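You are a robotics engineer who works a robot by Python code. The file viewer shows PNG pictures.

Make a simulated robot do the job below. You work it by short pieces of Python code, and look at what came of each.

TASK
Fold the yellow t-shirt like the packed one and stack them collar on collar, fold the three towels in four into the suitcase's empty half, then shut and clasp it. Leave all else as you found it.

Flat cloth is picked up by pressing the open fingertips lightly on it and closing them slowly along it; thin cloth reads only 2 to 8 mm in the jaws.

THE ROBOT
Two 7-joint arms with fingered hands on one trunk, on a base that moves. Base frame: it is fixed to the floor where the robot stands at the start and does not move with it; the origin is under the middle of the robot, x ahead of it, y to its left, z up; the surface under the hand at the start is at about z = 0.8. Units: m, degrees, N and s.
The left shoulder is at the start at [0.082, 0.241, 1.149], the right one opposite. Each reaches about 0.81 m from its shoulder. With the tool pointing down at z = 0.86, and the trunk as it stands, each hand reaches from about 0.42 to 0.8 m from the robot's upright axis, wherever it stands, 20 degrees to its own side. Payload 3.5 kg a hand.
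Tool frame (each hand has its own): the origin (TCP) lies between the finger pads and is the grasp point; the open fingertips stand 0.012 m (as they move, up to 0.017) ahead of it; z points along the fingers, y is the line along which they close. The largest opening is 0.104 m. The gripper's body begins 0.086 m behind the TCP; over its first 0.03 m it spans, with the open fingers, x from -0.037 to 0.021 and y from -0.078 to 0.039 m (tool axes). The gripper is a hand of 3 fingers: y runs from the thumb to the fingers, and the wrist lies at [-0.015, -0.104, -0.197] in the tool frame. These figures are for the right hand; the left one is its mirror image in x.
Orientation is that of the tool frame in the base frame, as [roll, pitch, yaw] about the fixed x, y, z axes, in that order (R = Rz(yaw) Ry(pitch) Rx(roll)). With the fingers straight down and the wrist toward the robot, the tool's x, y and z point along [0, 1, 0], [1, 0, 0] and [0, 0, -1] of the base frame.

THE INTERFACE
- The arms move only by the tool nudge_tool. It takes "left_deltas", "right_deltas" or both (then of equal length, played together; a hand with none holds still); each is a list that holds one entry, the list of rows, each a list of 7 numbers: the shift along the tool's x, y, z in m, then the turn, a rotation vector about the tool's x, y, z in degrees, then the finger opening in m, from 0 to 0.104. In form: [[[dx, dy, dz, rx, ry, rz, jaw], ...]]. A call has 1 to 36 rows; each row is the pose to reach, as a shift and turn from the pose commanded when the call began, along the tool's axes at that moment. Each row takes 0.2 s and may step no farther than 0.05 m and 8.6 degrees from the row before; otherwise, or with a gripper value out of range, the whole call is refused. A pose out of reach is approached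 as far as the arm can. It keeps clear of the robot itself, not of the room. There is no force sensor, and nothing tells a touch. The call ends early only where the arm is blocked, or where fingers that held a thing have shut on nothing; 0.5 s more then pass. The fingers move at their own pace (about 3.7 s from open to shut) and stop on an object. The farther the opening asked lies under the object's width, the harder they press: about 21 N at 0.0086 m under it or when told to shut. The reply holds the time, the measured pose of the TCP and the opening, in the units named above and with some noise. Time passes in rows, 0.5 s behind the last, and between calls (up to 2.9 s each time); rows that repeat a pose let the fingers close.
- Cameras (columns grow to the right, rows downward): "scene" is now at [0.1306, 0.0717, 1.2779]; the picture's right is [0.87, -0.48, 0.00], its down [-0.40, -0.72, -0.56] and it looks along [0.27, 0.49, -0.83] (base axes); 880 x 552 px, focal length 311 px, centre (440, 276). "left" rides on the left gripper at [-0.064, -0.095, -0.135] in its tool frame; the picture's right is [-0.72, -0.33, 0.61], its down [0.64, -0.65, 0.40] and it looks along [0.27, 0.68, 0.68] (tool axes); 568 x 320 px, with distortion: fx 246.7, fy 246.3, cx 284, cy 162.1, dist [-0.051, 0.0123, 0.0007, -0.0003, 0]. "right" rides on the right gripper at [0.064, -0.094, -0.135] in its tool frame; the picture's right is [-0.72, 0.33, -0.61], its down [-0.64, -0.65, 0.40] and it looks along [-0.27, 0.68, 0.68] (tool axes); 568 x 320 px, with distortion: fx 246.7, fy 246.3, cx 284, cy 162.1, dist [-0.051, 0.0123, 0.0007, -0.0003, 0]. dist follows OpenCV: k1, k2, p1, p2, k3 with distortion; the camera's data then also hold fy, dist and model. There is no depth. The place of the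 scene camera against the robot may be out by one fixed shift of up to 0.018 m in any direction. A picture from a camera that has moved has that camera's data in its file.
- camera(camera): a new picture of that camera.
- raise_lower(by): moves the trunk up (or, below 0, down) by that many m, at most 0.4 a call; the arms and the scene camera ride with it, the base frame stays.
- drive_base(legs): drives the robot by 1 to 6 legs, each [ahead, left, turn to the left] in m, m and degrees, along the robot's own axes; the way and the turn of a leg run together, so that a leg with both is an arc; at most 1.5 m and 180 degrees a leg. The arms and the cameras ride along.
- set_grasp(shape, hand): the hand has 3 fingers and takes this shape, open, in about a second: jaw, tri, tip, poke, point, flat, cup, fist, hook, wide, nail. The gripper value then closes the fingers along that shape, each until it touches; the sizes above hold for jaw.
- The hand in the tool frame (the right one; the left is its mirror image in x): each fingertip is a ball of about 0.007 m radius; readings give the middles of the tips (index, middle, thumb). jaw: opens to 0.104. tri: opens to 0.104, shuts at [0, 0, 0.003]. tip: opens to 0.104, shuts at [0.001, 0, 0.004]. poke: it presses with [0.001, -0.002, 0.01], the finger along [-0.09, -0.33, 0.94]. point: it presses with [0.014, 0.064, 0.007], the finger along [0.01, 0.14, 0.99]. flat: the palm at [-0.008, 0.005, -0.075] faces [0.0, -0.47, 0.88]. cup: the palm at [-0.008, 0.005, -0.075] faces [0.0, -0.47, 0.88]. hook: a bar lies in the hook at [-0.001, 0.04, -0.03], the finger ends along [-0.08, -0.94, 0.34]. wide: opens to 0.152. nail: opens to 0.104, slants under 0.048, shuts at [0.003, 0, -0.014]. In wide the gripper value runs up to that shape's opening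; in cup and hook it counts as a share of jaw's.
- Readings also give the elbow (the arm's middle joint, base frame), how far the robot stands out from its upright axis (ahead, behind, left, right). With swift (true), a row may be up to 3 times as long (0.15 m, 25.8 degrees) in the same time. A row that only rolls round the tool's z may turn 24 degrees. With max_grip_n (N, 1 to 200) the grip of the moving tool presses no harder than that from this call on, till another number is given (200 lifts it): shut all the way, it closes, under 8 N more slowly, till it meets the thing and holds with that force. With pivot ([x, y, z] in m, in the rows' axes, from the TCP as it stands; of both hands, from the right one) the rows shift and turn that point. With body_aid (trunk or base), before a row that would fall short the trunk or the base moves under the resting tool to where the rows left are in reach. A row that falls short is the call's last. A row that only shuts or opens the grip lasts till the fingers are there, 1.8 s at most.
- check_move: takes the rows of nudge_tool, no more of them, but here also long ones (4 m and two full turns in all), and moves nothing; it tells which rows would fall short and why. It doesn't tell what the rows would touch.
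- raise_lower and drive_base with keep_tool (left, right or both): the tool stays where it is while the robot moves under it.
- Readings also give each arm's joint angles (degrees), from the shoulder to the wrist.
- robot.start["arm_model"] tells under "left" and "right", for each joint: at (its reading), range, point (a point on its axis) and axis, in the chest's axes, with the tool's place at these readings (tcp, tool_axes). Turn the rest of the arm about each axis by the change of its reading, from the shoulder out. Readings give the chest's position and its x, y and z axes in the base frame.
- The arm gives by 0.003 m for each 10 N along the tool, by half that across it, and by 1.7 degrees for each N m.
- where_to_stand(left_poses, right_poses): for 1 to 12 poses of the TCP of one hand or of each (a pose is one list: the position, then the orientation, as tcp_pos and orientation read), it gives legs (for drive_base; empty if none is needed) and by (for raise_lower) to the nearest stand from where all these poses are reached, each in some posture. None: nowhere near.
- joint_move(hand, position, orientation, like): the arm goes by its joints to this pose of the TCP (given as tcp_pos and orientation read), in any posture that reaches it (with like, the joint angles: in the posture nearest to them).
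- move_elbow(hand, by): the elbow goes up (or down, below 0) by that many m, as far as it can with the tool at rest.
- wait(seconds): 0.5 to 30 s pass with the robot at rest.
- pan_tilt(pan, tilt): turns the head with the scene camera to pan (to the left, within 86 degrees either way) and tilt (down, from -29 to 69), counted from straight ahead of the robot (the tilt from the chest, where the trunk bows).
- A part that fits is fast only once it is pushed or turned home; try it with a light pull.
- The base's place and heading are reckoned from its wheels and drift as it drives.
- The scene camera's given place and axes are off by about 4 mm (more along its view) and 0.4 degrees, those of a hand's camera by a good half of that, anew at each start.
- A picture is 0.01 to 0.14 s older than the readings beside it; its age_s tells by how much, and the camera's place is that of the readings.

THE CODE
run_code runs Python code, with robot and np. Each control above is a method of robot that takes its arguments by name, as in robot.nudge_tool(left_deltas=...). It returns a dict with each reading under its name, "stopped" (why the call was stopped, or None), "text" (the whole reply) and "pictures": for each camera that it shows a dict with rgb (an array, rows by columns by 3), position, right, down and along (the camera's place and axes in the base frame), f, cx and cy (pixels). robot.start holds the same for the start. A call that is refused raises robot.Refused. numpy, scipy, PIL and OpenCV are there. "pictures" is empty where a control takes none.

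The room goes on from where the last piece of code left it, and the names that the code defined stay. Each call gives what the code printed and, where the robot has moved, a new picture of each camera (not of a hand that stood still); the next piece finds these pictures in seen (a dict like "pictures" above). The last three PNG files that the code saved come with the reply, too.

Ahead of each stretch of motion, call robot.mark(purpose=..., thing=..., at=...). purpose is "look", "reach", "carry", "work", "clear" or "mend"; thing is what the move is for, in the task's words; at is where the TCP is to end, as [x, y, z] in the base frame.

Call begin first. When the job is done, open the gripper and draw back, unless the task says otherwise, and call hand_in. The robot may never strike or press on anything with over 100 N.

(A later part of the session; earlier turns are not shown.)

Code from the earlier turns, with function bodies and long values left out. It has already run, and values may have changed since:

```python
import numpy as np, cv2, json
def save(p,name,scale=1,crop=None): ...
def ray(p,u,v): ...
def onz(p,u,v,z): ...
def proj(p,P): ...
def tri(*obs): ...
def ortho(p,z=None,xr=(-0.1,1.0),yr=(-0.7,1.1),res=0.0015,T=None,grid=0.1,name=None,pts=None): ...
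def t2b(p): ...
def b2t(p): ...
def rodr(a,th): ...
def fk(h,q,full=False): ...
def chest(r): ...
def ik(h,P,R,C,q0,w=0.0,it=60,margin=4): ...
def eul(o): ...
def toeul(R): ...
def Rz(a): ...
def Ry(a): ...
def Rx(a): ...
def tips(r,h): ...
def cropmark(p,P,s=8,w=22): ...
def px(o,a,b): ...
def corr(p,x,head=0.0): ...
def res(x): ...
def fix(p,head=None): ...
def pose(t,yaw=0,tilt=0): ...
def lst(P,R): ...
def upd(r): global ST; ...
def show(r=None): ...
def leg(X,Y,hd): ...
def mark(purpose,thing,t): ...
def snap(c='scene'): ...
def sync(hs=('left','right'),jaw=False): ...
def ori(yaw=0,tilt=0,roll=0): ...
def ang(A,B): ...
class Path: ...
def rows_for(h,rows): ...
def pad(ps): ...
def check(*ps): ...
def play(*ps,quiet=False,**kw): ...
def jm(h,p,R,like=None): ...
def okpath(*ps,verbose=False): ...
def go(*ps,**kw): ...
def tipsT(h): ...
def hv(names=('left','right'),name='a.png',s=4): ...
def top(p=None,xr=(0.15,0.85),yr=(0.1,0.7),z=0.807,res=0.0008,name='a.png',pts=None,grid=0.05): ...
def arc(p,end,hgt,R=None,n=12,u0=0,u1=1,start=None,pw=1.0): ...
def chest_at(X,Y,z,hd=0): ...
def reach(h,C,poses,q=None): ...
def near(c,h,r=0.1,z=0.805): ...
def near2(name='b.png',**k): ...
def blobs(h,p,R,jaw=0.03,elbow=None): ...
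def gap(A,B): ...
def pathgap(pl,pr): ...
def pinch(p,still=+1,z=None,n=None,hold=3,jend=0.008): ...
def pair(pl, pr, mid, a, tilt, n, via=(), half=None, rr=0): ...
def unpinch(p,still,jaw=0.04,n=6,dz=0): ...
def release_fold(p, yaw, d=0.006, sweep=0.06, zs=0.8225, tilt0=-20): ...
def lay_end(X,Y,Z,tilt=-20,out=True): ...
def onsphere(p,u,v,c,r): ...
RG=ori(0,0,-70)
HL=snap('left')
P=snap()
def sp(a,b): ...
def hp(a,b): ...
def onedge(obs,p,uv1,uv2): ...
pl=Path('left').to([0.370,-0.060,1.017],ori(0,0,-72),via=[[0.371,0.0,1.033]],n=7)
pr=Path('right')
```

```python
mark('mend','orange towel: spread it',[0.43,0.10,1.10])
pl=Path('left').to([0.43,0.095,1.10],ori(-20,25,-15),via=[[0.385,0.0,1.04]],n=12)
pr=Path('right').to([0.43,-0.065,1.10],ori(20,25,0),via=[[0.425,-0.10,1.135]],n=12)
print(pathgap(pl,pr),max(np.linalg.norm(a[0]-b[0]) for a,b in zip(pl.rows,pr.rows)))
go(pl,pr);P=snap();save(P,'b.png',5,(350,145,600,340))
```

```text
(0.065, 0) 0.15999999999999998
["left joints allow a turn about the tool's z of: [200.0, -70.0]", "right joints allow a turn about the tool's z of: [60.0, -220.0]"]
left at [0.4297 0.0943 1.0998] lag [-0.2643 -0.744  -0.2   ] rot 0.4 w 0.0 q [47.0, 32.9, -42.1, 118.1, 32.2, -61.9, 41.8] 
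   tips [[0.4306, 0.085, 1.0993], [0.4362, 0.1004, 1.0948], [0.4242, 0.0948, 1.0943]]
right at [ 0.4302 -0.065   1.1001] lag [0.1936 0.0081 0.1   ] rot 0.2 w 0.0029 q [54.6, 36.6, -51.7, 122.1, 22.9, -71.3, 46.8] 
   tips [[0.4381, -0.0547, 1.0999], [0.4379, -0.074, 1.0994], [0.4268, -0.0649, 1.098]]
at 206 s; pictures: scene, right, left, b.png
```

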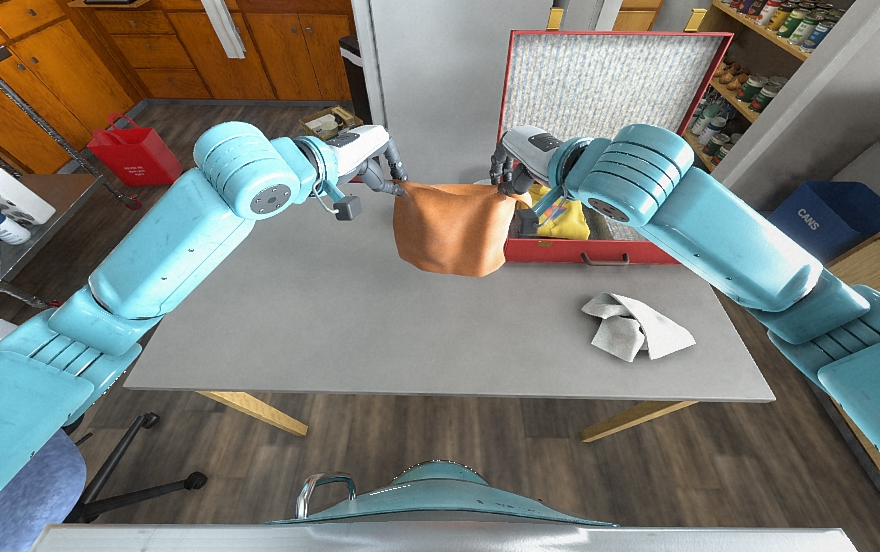

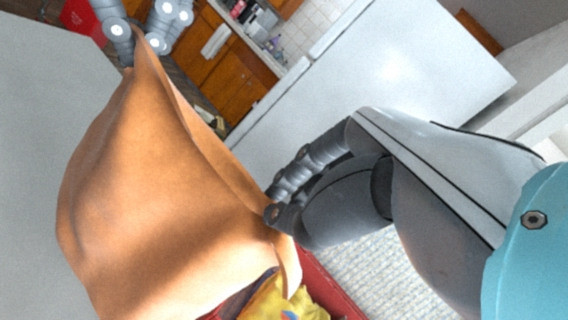

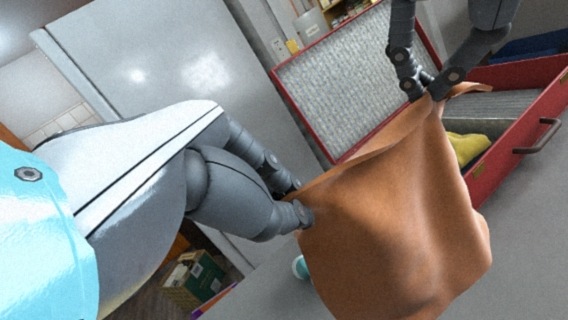

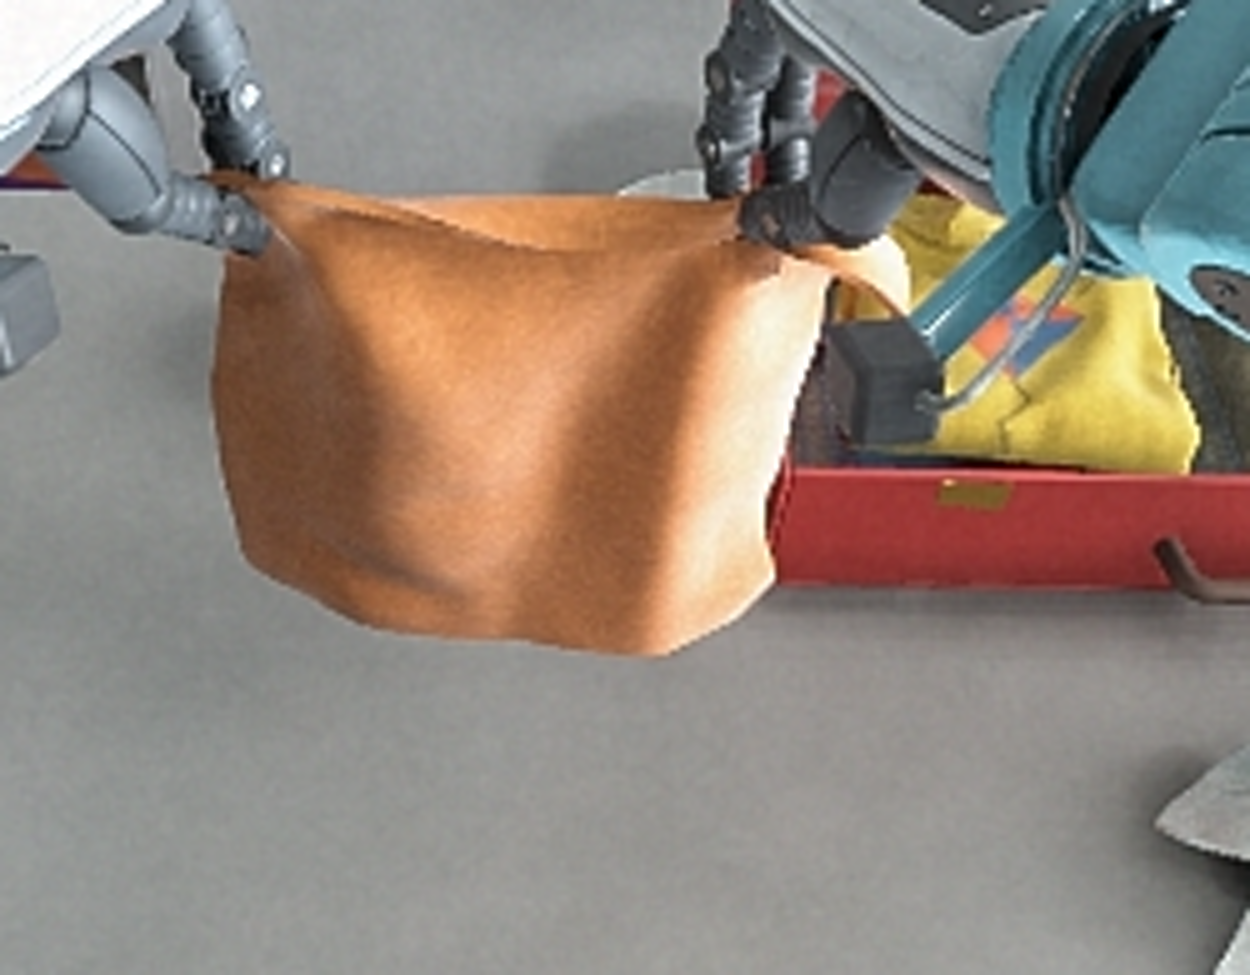

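```python
def drag_lay(YL,YR,Xs=0.50,Xe=0.245,ze=0.845,yl=-20,yr=20,rl=-10,rr=0):
    pl=Path('left').to([Xs,YL,1.05],ori(yl,25,rl),n=5);pr=Path('right').to([Xs,YR,1.05],ori(yr,25,rr),n=5)
    for p,Y,yw,ro in ((pl,YL,yl,rl),(pr,YR,yr,rr)):
        p.to([Xe,Y,ze],ori(yw,15,ro/2),via=[[Xs-0.03,Y,1.0],[0.5*(Xs+Xe),Y,0.915],[Xe+0.05,Y,ze+0.012]],n=15)
    print(pathgap(pl,pr));return pl,pr
go(*drag_lay(0.175,0.012,Xe=0.255));P=snap();top(P,xr=(0.15,0.6),yr=(-0.15,0.3),z=0.805,name='b.png',res=0.0005);
```

```text
(0.084, 19)
["left joints allow a turn about the tool's z of: [50.0, -70.0]", "right joints allow a turn about the tool's z of: [60.0, -90.0]"]
left at [0.2553 0.1747 0.8445] lag [ 0.3271 -0.2642 -0.5   ] rot 0.3 w 0.0 q [-4.2, 42.3, -39.2, 123.9, -4.8, -42.3, 44.9] 
   tips [[0.2566, 0.1658, 0.842], [0.2609, 0.1822, 0.8403], [0.2492, 0.176, 0.8399]]
right at [0.2549 0.0122 0.8454] lag [-0.0891  0.1643  0.4   ] rot 0.0 w 0.0029 q [20.8, 26.9, -72.6, 116.6, -20.9, -66.7, 62.6] 
   tips [[0.2626, 0.0224, 0.8433], [0.2624, 0.0031, 0.8441], [0.2512, 0.0121, 0.8438]]
at 213 s; pictures: scene, right, left, b.png
```

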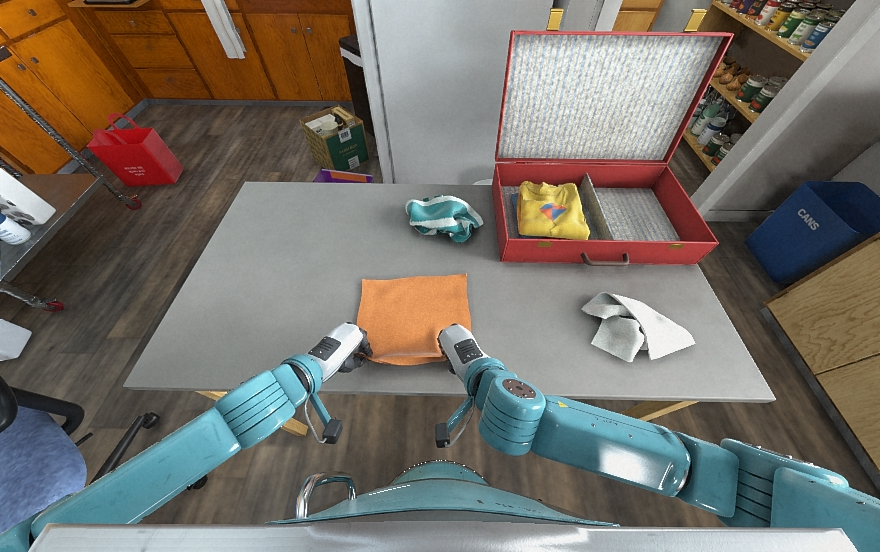

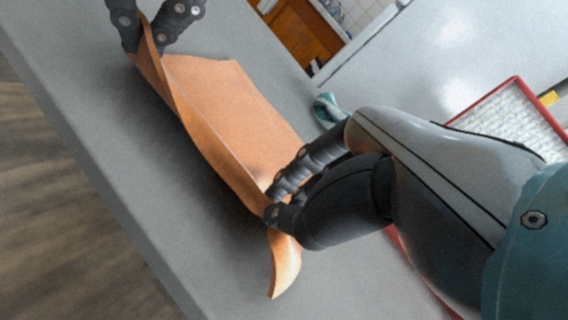

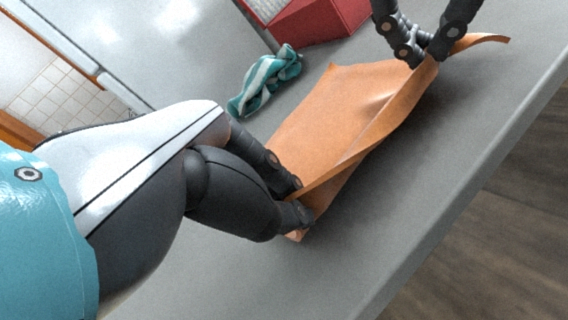

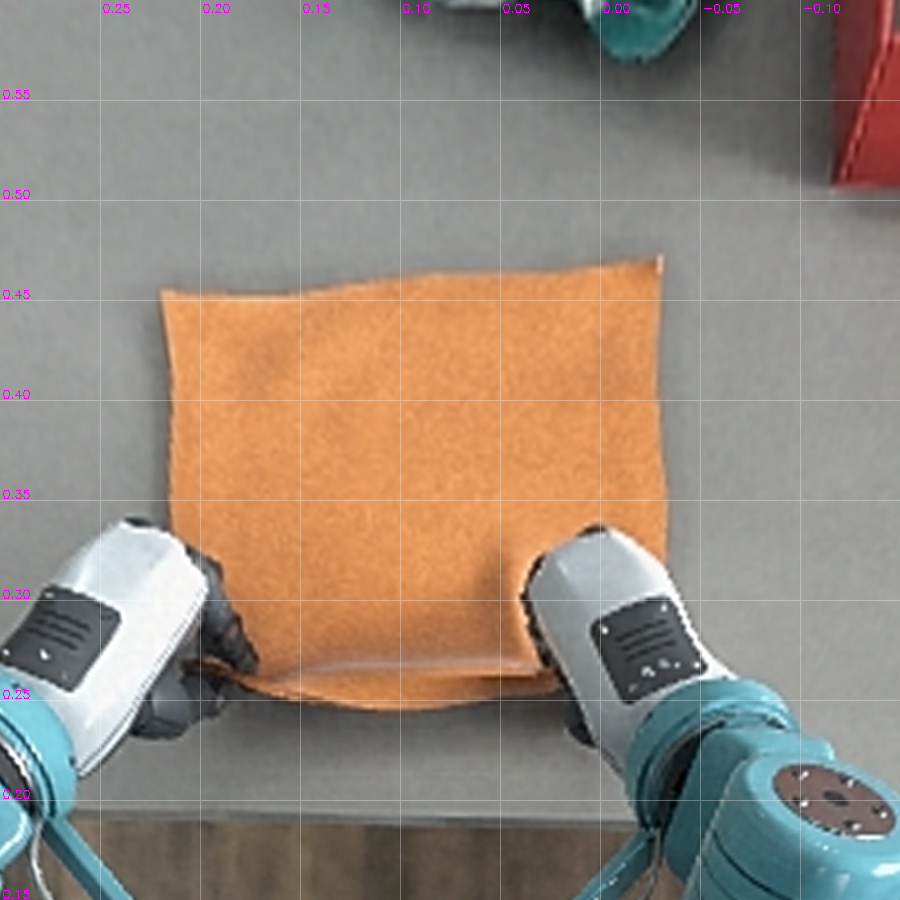

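```python
sync()
pl=Path('left').to([0.243,0.185,0.832],ori(-15,25,-5),n=4)
pr=Path('right').to([0.245,0.022,0.826],ori(12,8,0),n=4);p0=pr.last[0]
for i,j in enumerate([0.014,0.021,0.028,0.034]): pr.add(p0+[-0.004*(i+1),0,0.001*i],jaw=j)
pr.to([0.245,-0.02,0.865],ori(10,0,0),0.03,via=[[0.228,0.015,0.855]],n=4)
print(pathgap(pl,pr));go(pl,pr);P=snap();top(P,xr=(0.15,0.6),yr=(-0.15,0.3),z=0.805,name='b.png',res=0.0005);near2(name='a.png')
```

```text
(0.058, 7)
["left joints allow a turn about the tool's z of: [110.0, -50.0]", "right joints allow a turn about the tool's z of: [50.0, -260.0]"]
left at [0.2434 0.1853 0.8325] lag [0.3994 0.2592 0.5   ] rot 0.2 w 0.0 q [-19.3, 34.6, -29.8, 120.5, -27.8, -28.2, 54.3] 
   tips [[0.2458, 0.1764, 0.8307], [0.249, 0.193, 0.8288], [0.238, 0.1857, 0.8269]]
right at [ 0.2457 -0.0204  0.8657] lag [ 0.6836 -0.4287  0.7   ] rot 0.2 w 0.0278 q [21.9, 24.0, -63.6, 122.2, -4.4, -87.1, 57.3] 
   tips [[0.2659, -0.0108, 0.8614], [0.2693, -0.0286, 0.862], [0.2241, -0.0238, 0.8625]]
at 216 s; pictures: scene, right, left, b.png, a.png
```

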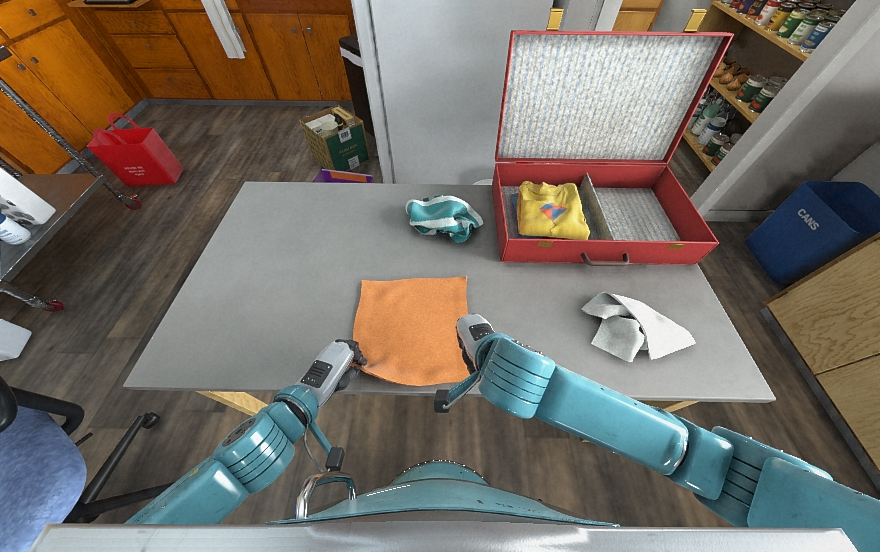

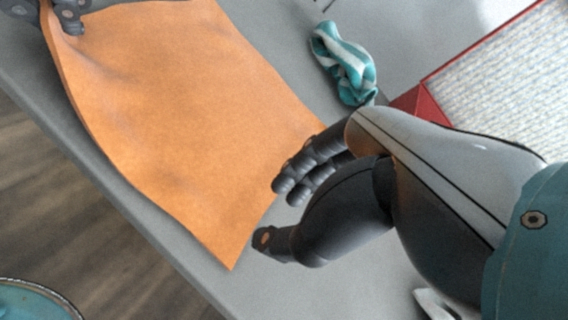

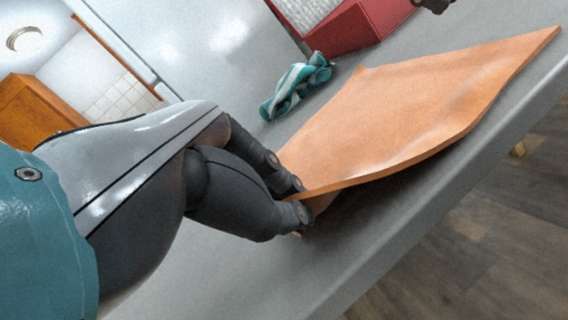

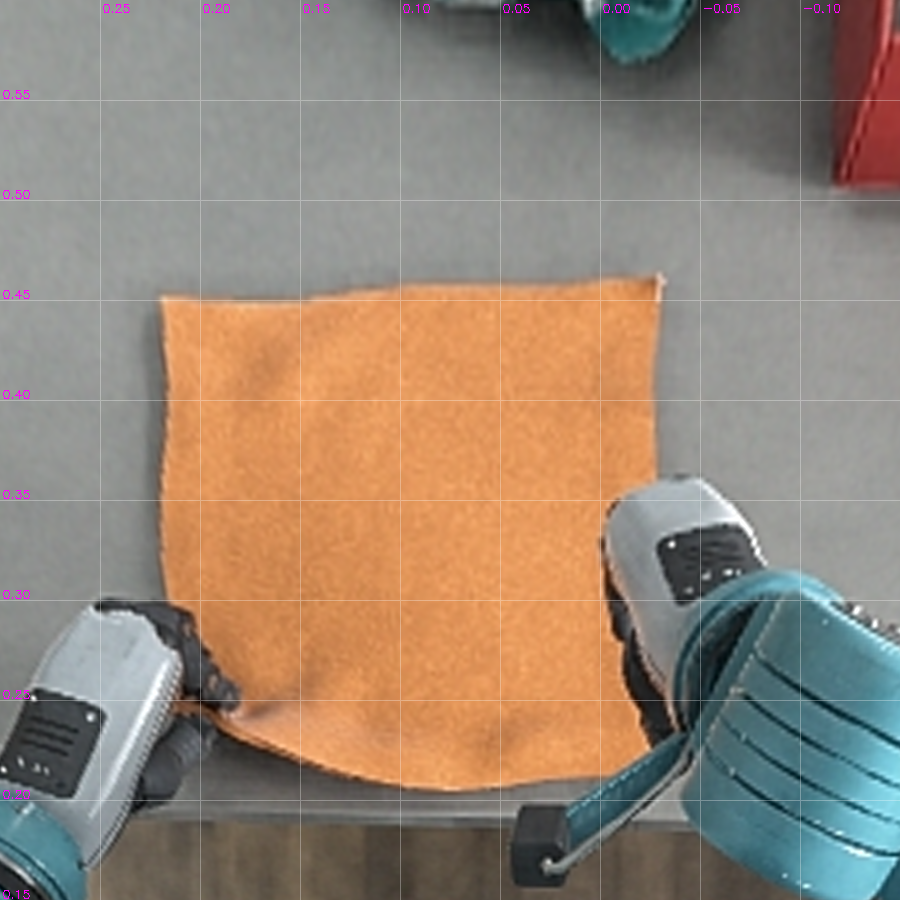

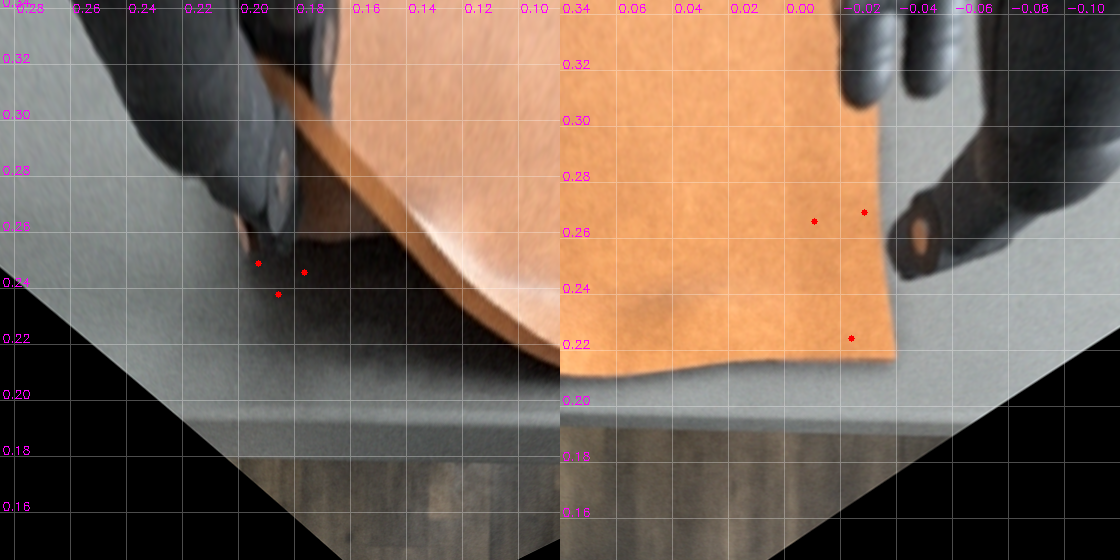

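```python
sync(['right'])
pr=Path('right').to([0.241,-0.016,0.8122],ori(8),0.027,n=5).hold(1);pinch(pr,1.25,n=6,jend=0.005);go(pr)
P=snap();print(b2t(onz(P,361,280.5,0.805)))
mark('work','orange towel: first fold',[0.43,0.19,0.826])
pl=arc(Path('left'),[0.42,0.193,0.828],0.085,ori(-10,-35),n=14);pr=arc(Path('right'),[0.415,-0.009,0.826],0.06,ori(10,-25),n=14);print(pathgap(pl,pr))
go(pl,pr);top(xr=(0.15,0.6),yr=(-0.15,0.3),z=0.807,name='b.png',res=0.0005);hv()
```

```text
["right joints allow a turn about the tool's z of: [60.0, -250.0]"]
right at [ 0.2548 -0.0129  0.8148] lag [0.154  1.1971 2.6   ] rot 0.5 w 0.0062 q [20.2, 22.1, -65.2, 111.4, -8.3, -78.0, 61.0] 
   tips [[0.2629, -0.0053, 0.8119], [0.2628, -0.0217, 0.813], [0.2512, -0.0118, 0.8131]]
[0.449  0.2203 0.805 ]
(0.026, 13)
["left joints allow a turn about the tool's z of: [30.0, -50.0]", "right joints allow a turn about the tool's z of: [40.0, -40.0]"]
left at [0.4203 0.1933 0.8277] lag [ 0.3345  0.2845 -0.3   ] rot 0.2 w 0.0 q [53.7, 8.7, -43.6, 46.7, 36.2, -82.8, 13.7] 
   tips [[0.4194, 0.1857, 0.8223], [0.4209, 0.2026, 0.8235], [0.4128, 0.1939, 0.8295]]
right at [ 0.4145 -0.0086  0.8263] lag [-0.5421  0.4035  0.3   ] rot 0.4 w 0.001 q [51.0, -0.4, -50.9, 53.3, 28.2, -77.0, 29.0] 
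   tips [[0.417, 0.0012, 0.8214], [0.4203, -0.0194, 0.8216], [0.4156, -0.0073, 0.8257]]
at 223 s; pictures: scene, right, left, b.png, a.png
```

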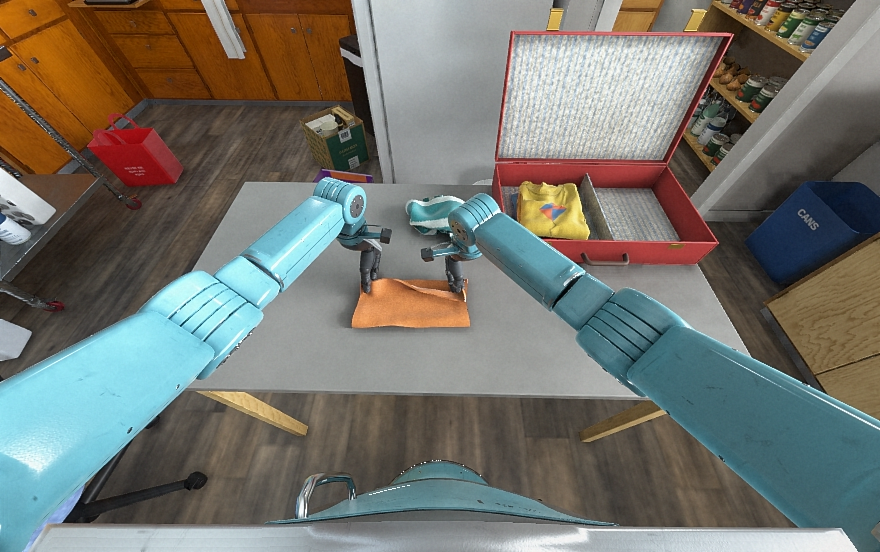

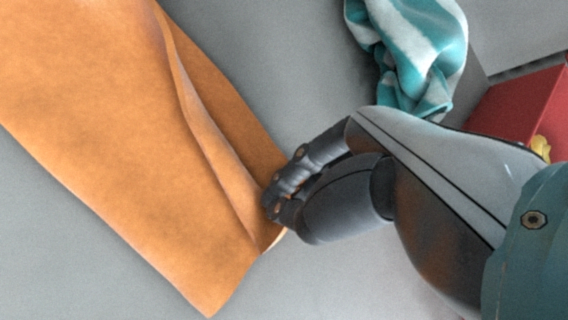

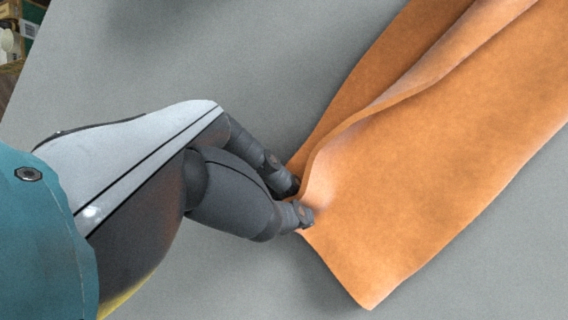

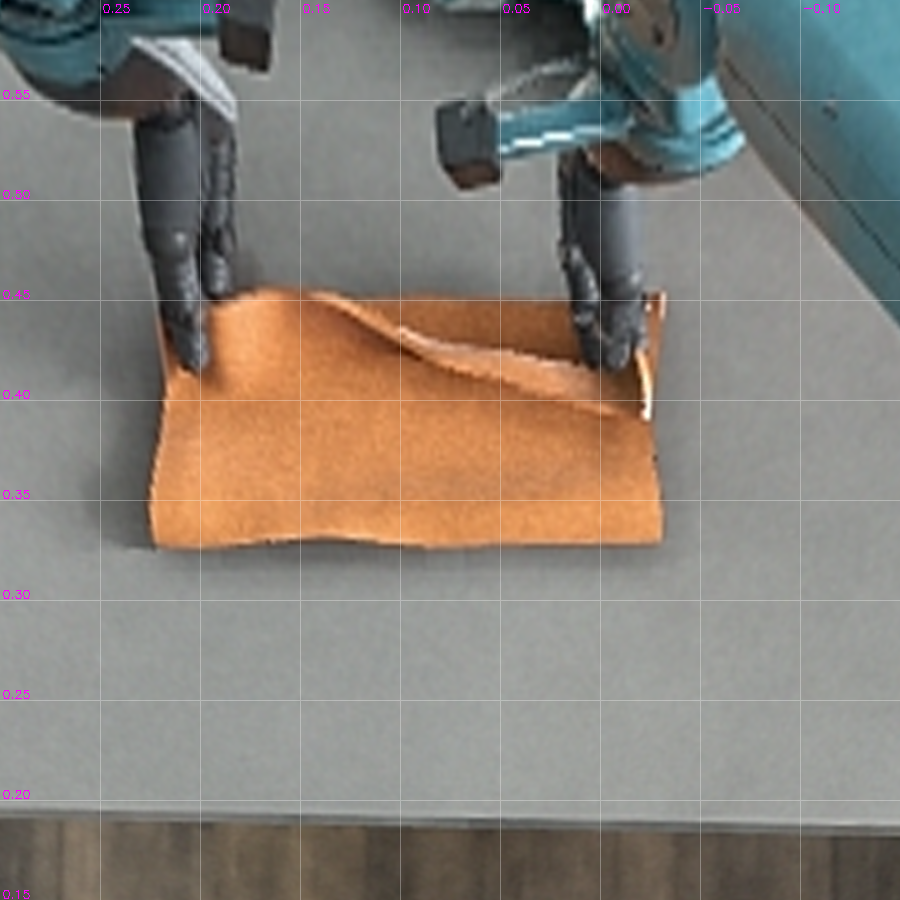

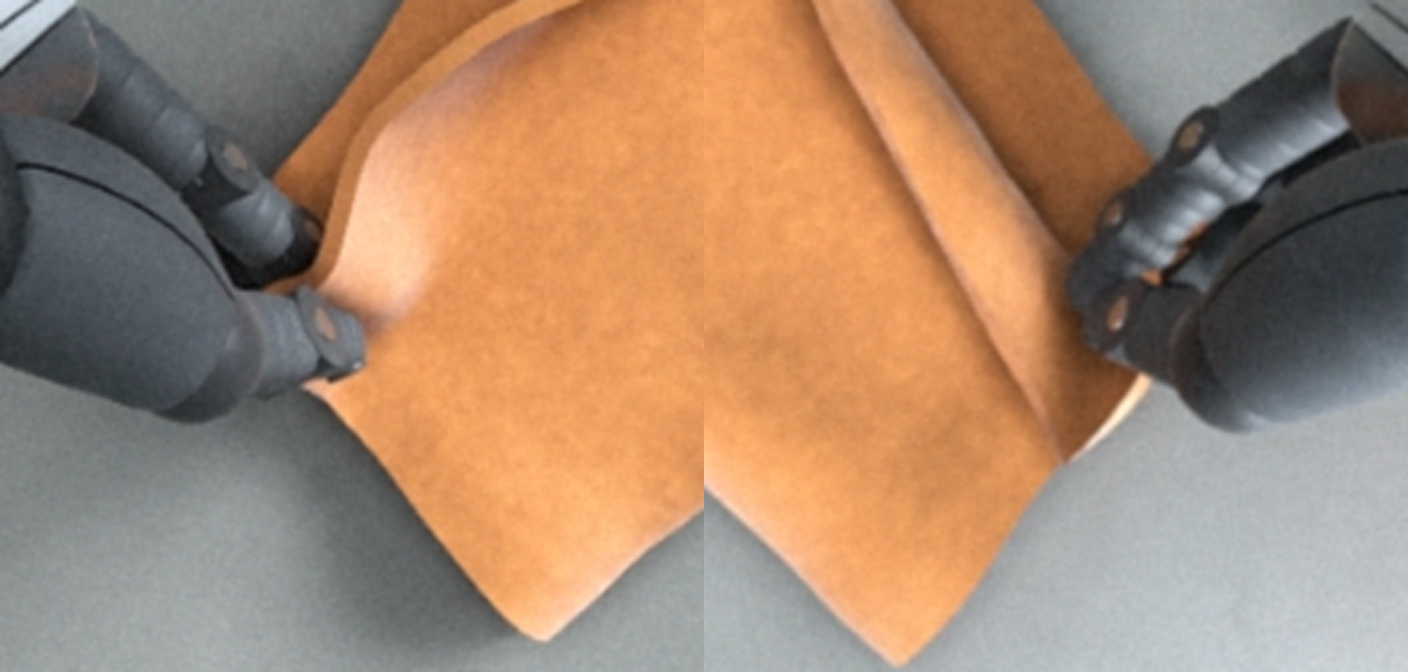

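```python
mark('clear','orange towel',[0.42,0.28,0.92])
pl=Path('left');p0=pl.last[0]
for i,j in enumerate([0.012,0.018,0.024,0.03]): pl.add(p0+[0.002*(i+1),0,0.002*(i+1)],jaw=j)
pl.to([0.40,0.30,0.93],ori(-15,0),0.04,via=[[0.455,0.2,0.865]],n=12)
pr=Path('right');p0=pr.last[0]
for i,j in enumerate([0.012,0.018,0.024,0.03]): pr.add(p0+[0.005*(i+1),0,0.0005*(i+1)],ori(10,-25+4*(i+1)),j)
pr.to([0.465,-0.009,0.834],ori(10,-5),n=3,ease=False).to([0.39,-0.04,0.885],ori(70,0),0.04,via=[[0.468,-0.015,0.865]],n=9)
print(pathgap(pl,pr));go(pl,pr);top(xr=(0.15,0.6),yr=(-0.15,0.3),z=0.807,name='b.png',res=0.0005);save(snap('right'),'a.png',3,(60,0,400,320))
```

```text
(0.032, 0)
["left joints allow a turn about the tool's z of: [170.0, -80.0]", "right joints allow a turn about the tool's z of: [150.0, -70.0]"]
left at [0.3996 0.2997 0.9305] lag [-0.3588 -0.2615  0.5   ] rot 0.3 w 0.0406 q [27.9, 45.1, -29.1, 107.4, 39.1, -68.3, 20.1] 
   tips [[0.4243, 0.2867, 0.9263], [0.4287, 0.3038, 0.9262], [0.3726, 0.306, 0.9269]]
right at [ 0.3895 -0.0403  0.8845] lag [-0.4621 -0.258  -0.5   ] rot 0.2 w 0.0382 q [47.2, 25.7, -54.6, 84.3, 65.9, -61.1, -31.1] 
   tips [[0.3927, -0.0129, 0.8797], [0.4093, -0.0184, 0.8804], [0.3794, -0.0651, 0.8816]]
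at 226 s; pictures: scene, right, left, b.png, a.png
```

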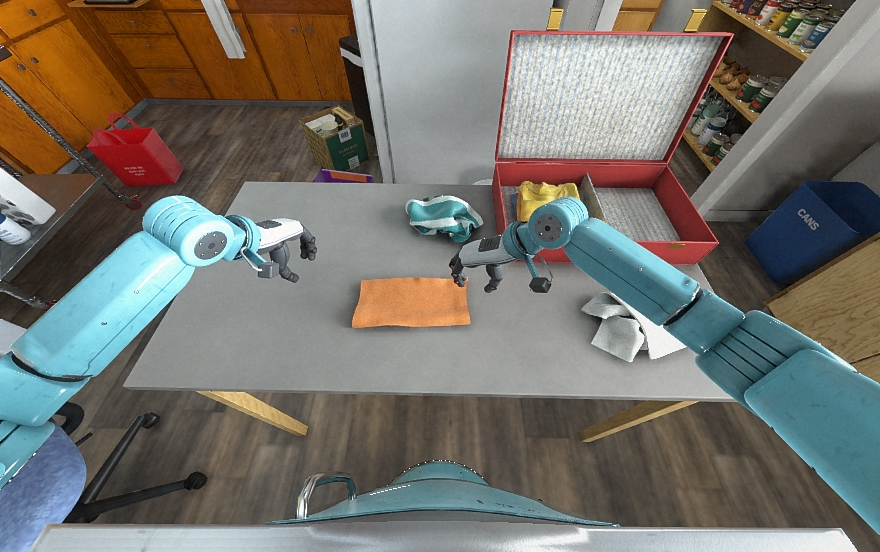

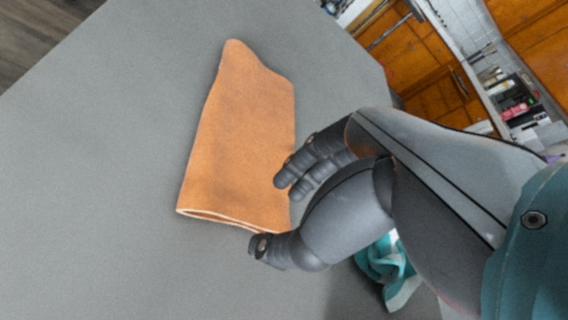

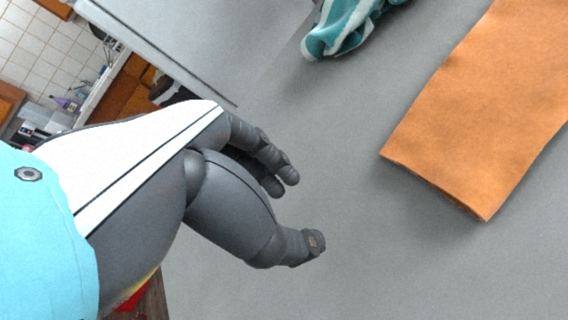

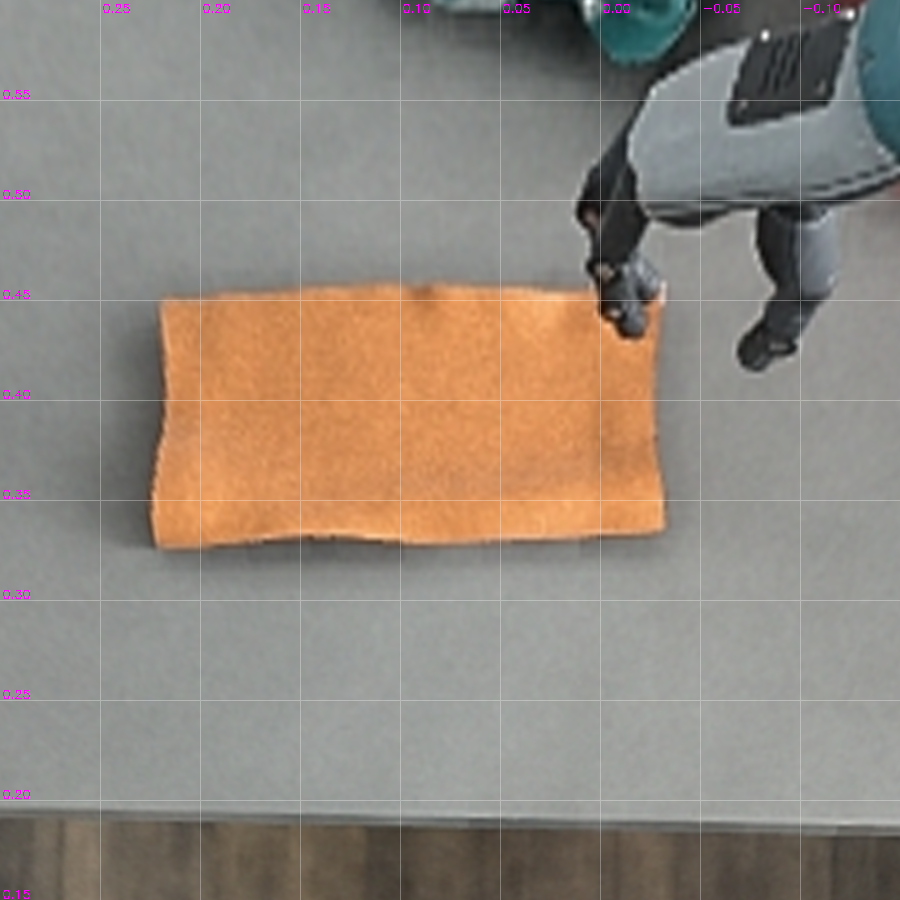

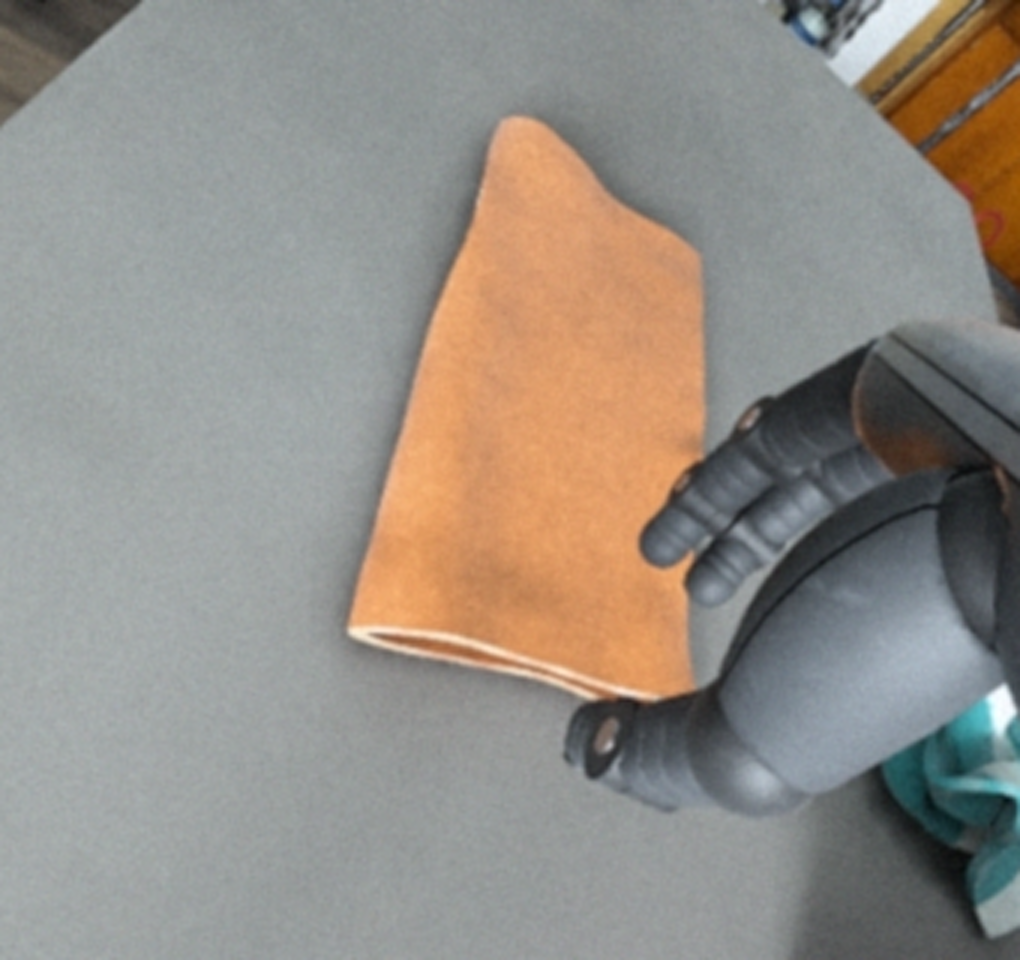

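```python
sync(['right'])
mark('reach','orange towel strip end',[0.396,0.008,0.8125])
pr=Path('right').to([0.396,0.008,0.8128],ori(90),0.04,via=[[0.395,0.002,0.845]],n=7).hold(1);pinch(pr,0.6,n=8,jend=0.01);go(pr);hv(['right']);top(xr=(0.25,0.55),yr=(-0.1,0.3),z=0.807,name='b.png',res=0.0005);
```

```text
["right joints allow a turn about the tool's z of: [120.0, -20.0]"]
right at [0.3971 0.0183 0.8173] lag [1.1055 1.2653 4.5   ] rot 0.2 w 0.0122 q [51.7, 7.2, -57.2, 50.5, 76.9, -61.6, -67.5] 
   tips [[0.3899, 0.0289, 0.8142], [0.4083, 0.0303, 0.8135], [0.3947, 0.0127, 0.817]]
at 231 s; pictures: scene, right, a.png, b.png
```

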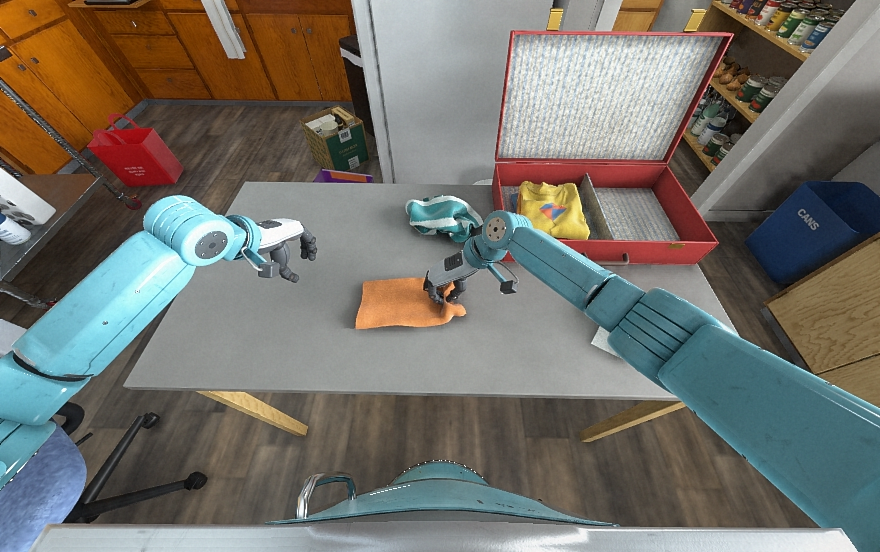

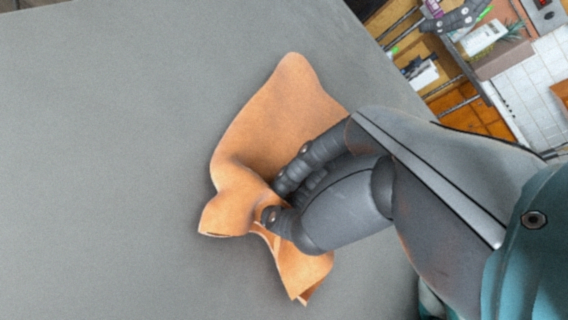

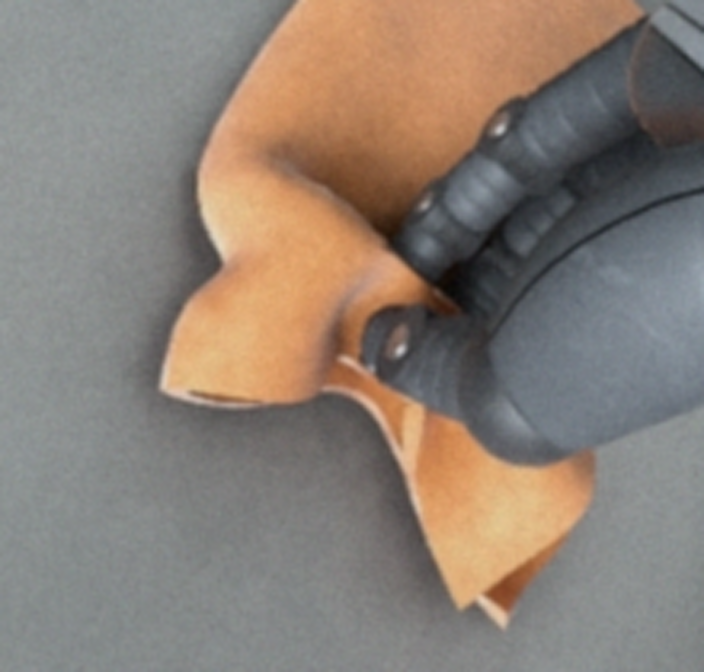

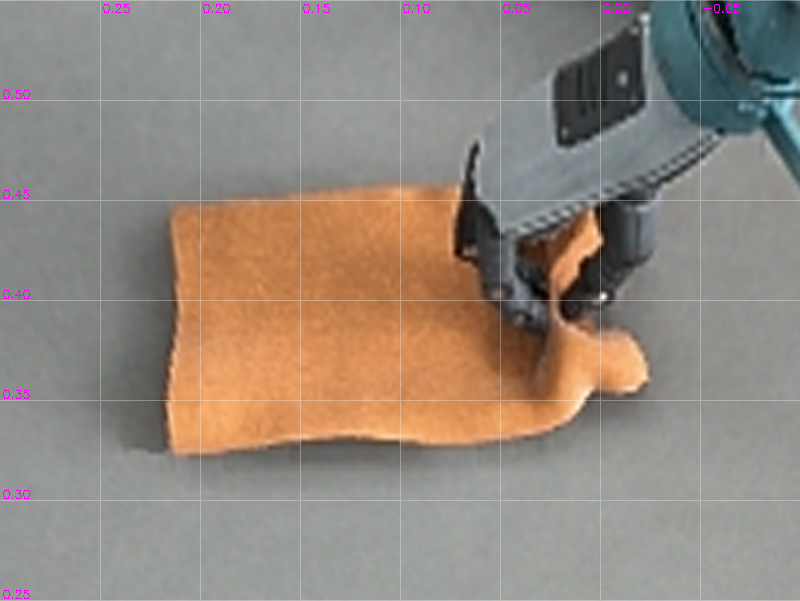

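```python
mark('carry','orange towel',[0.72,-0.47,0.91])
pr=Path('right').to([0.40,0.035,0.93],ori(85,5),n=4,ease=False).to([0.368,-0.205,1.15],ori(0,30),via=[[0.40,0.0,1.06]],n=15)
go(pr);P=snap();save(P,'a.png',4,(500,130,760,340))
upd(robot.drive_base(legs=[leg(-0.003,-0.235,0)]));upd(robot.raise_lower(by=-0.125));show();sync()
```

```text
["right joints allow a turn about the tool's z of: [0.0, -260.0]"]
right at [ 0.3704 -0.2041  1.1502] lag [2.4258 0.9041 0.2   ] rot 0.4 w 0.0086 q [35.7, 48.5, -24.5, 143.8, 18.7, -88.2, 49.9] 
   tips [[0.3807, -0.1989, 1.1526], [0.3834, -0.2144, 1.1531], [0.3656, -0.2068, 1.148]]
left t [0.4988 0.0382 0.9244] o [-179.7, -0.1, 98.5] w 0.0406 q [28.1, 45.1, -29.1, 107.5, 39.1, -68.4, 20.1]
right t [ 0.4711 -0.4659  1.1444] o [150.2, -0.1, 113.5] w 0.0086 q [36.0, 48.3, -24.4, 143.8, 18.7, -88.3, 49.8]
t= 238.3 base [-0.0015 -0.2294] 23.1 chest [ 0.0281 -0.2306  1.2726] pitch 4.6 [-0.367, 0.387] [0.56, 0.24, 0.52, 0.53]
at 238 s; pictures: scene, right, left, a.png
```

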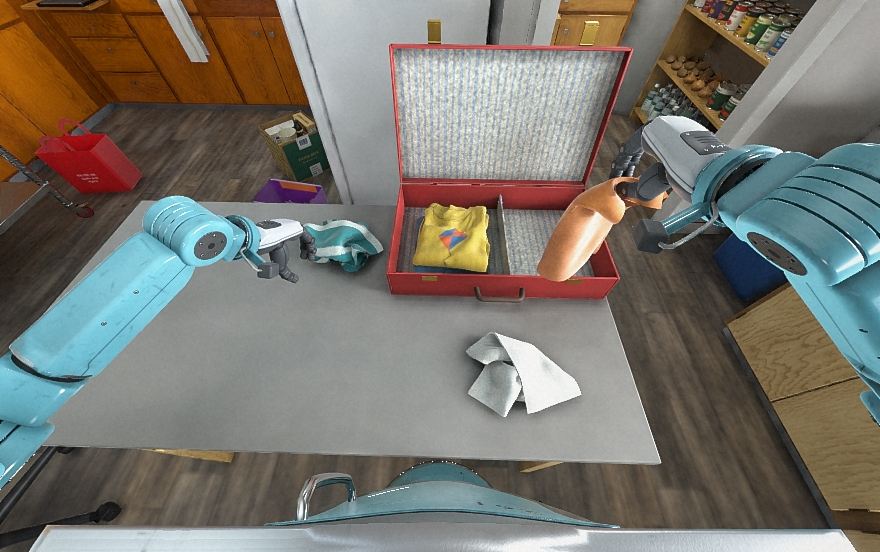

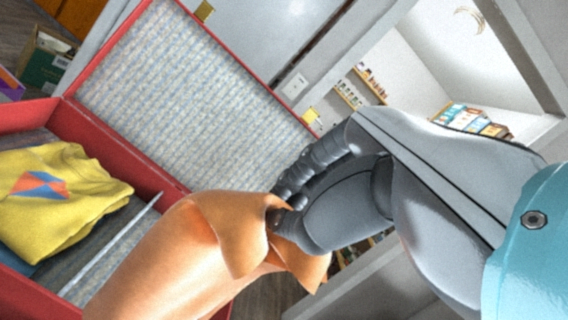

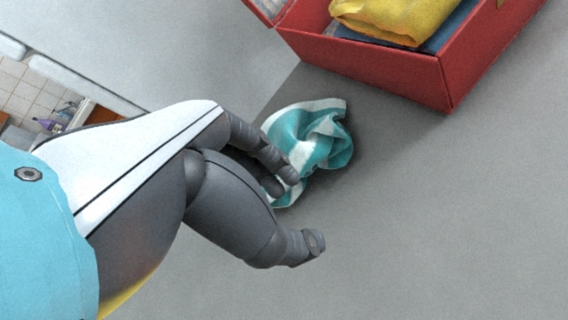

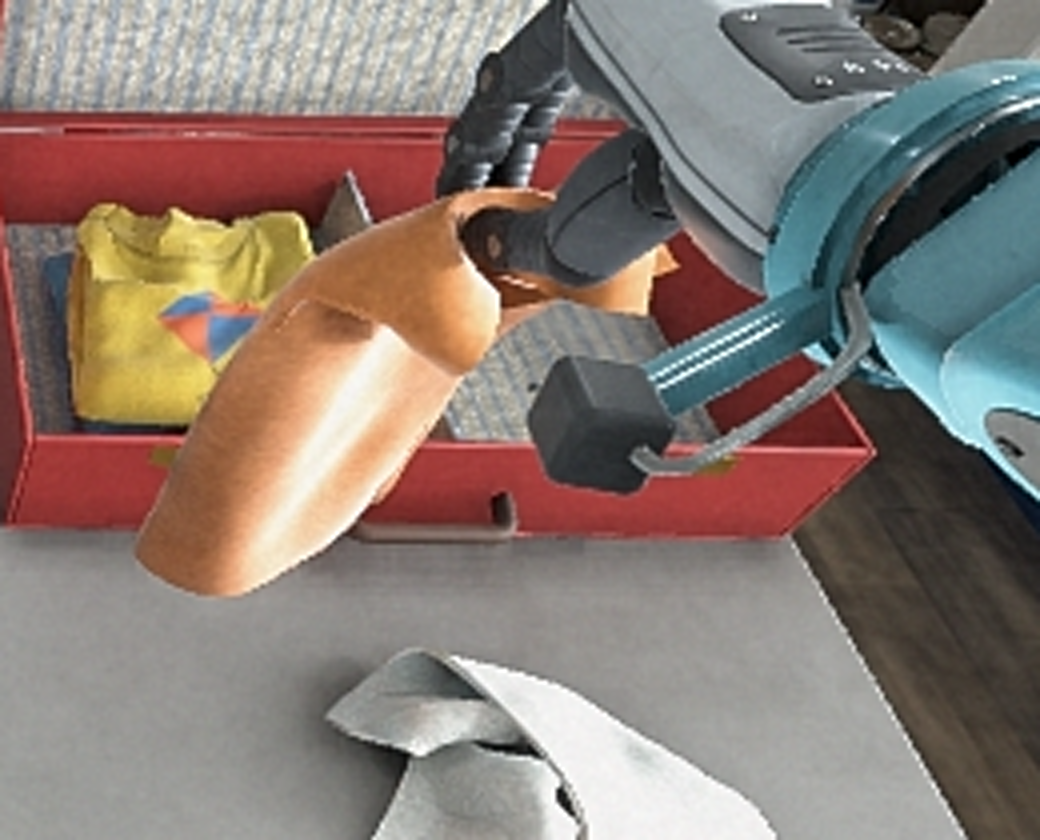

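```python
pr=Path('right').to([0.54,-0.468,1.01],ori(0,10),via=[[0.49,-0.467,1.05]],n=6);go(pr)
upd(robot.raise_lower(by=-0.135,keep_tool='both'));sync()
pr=Path('right').to([0.722,-0.47,0.895],ori(0,-3),via=[[0.63,-0.469,0.945]],n=10);go(pr)
P=snap();save(P,'b.png',5,(490,100,690,290));save(snap('right'),'a.png',3,(0,60,400,320))
```

```text
["right joints allow a turn about the tool's z of: [110.0, -200.0]"]
right at [ 0.5395 -0.4672  1.0091] lag [-0.458   0.7546 -0.9   ] rot 0.4 w 0.0062 q [38.5, 38.8, -32.9, 113.6, 23.7, -80.0, 40.5] 
   tips [[0.5488, -0.4619, 1.0064], [0.552, -0.4776, 1.0079], [0.5322, -0.4694, 1.0071]]
["right joints allow a turn about the tool's z of: [50.0, -40.0]"]
right at [ 0.722  -0.47    0.8943] lag [-0.0289 -0.0434 -0.7   ] rot 0.2 w 0.0051 q [76.4, 17.6, -36.9, 54.1, 32.5, -74.7, 17.0] 
   tips [[0.7293, -0.4634, 0.8905], [0.7335, -0.4797, 0.8894], [0.714, -0.4716, 0.8931]]
at 247 s; pictures: scene, right, b.png, a.png
```

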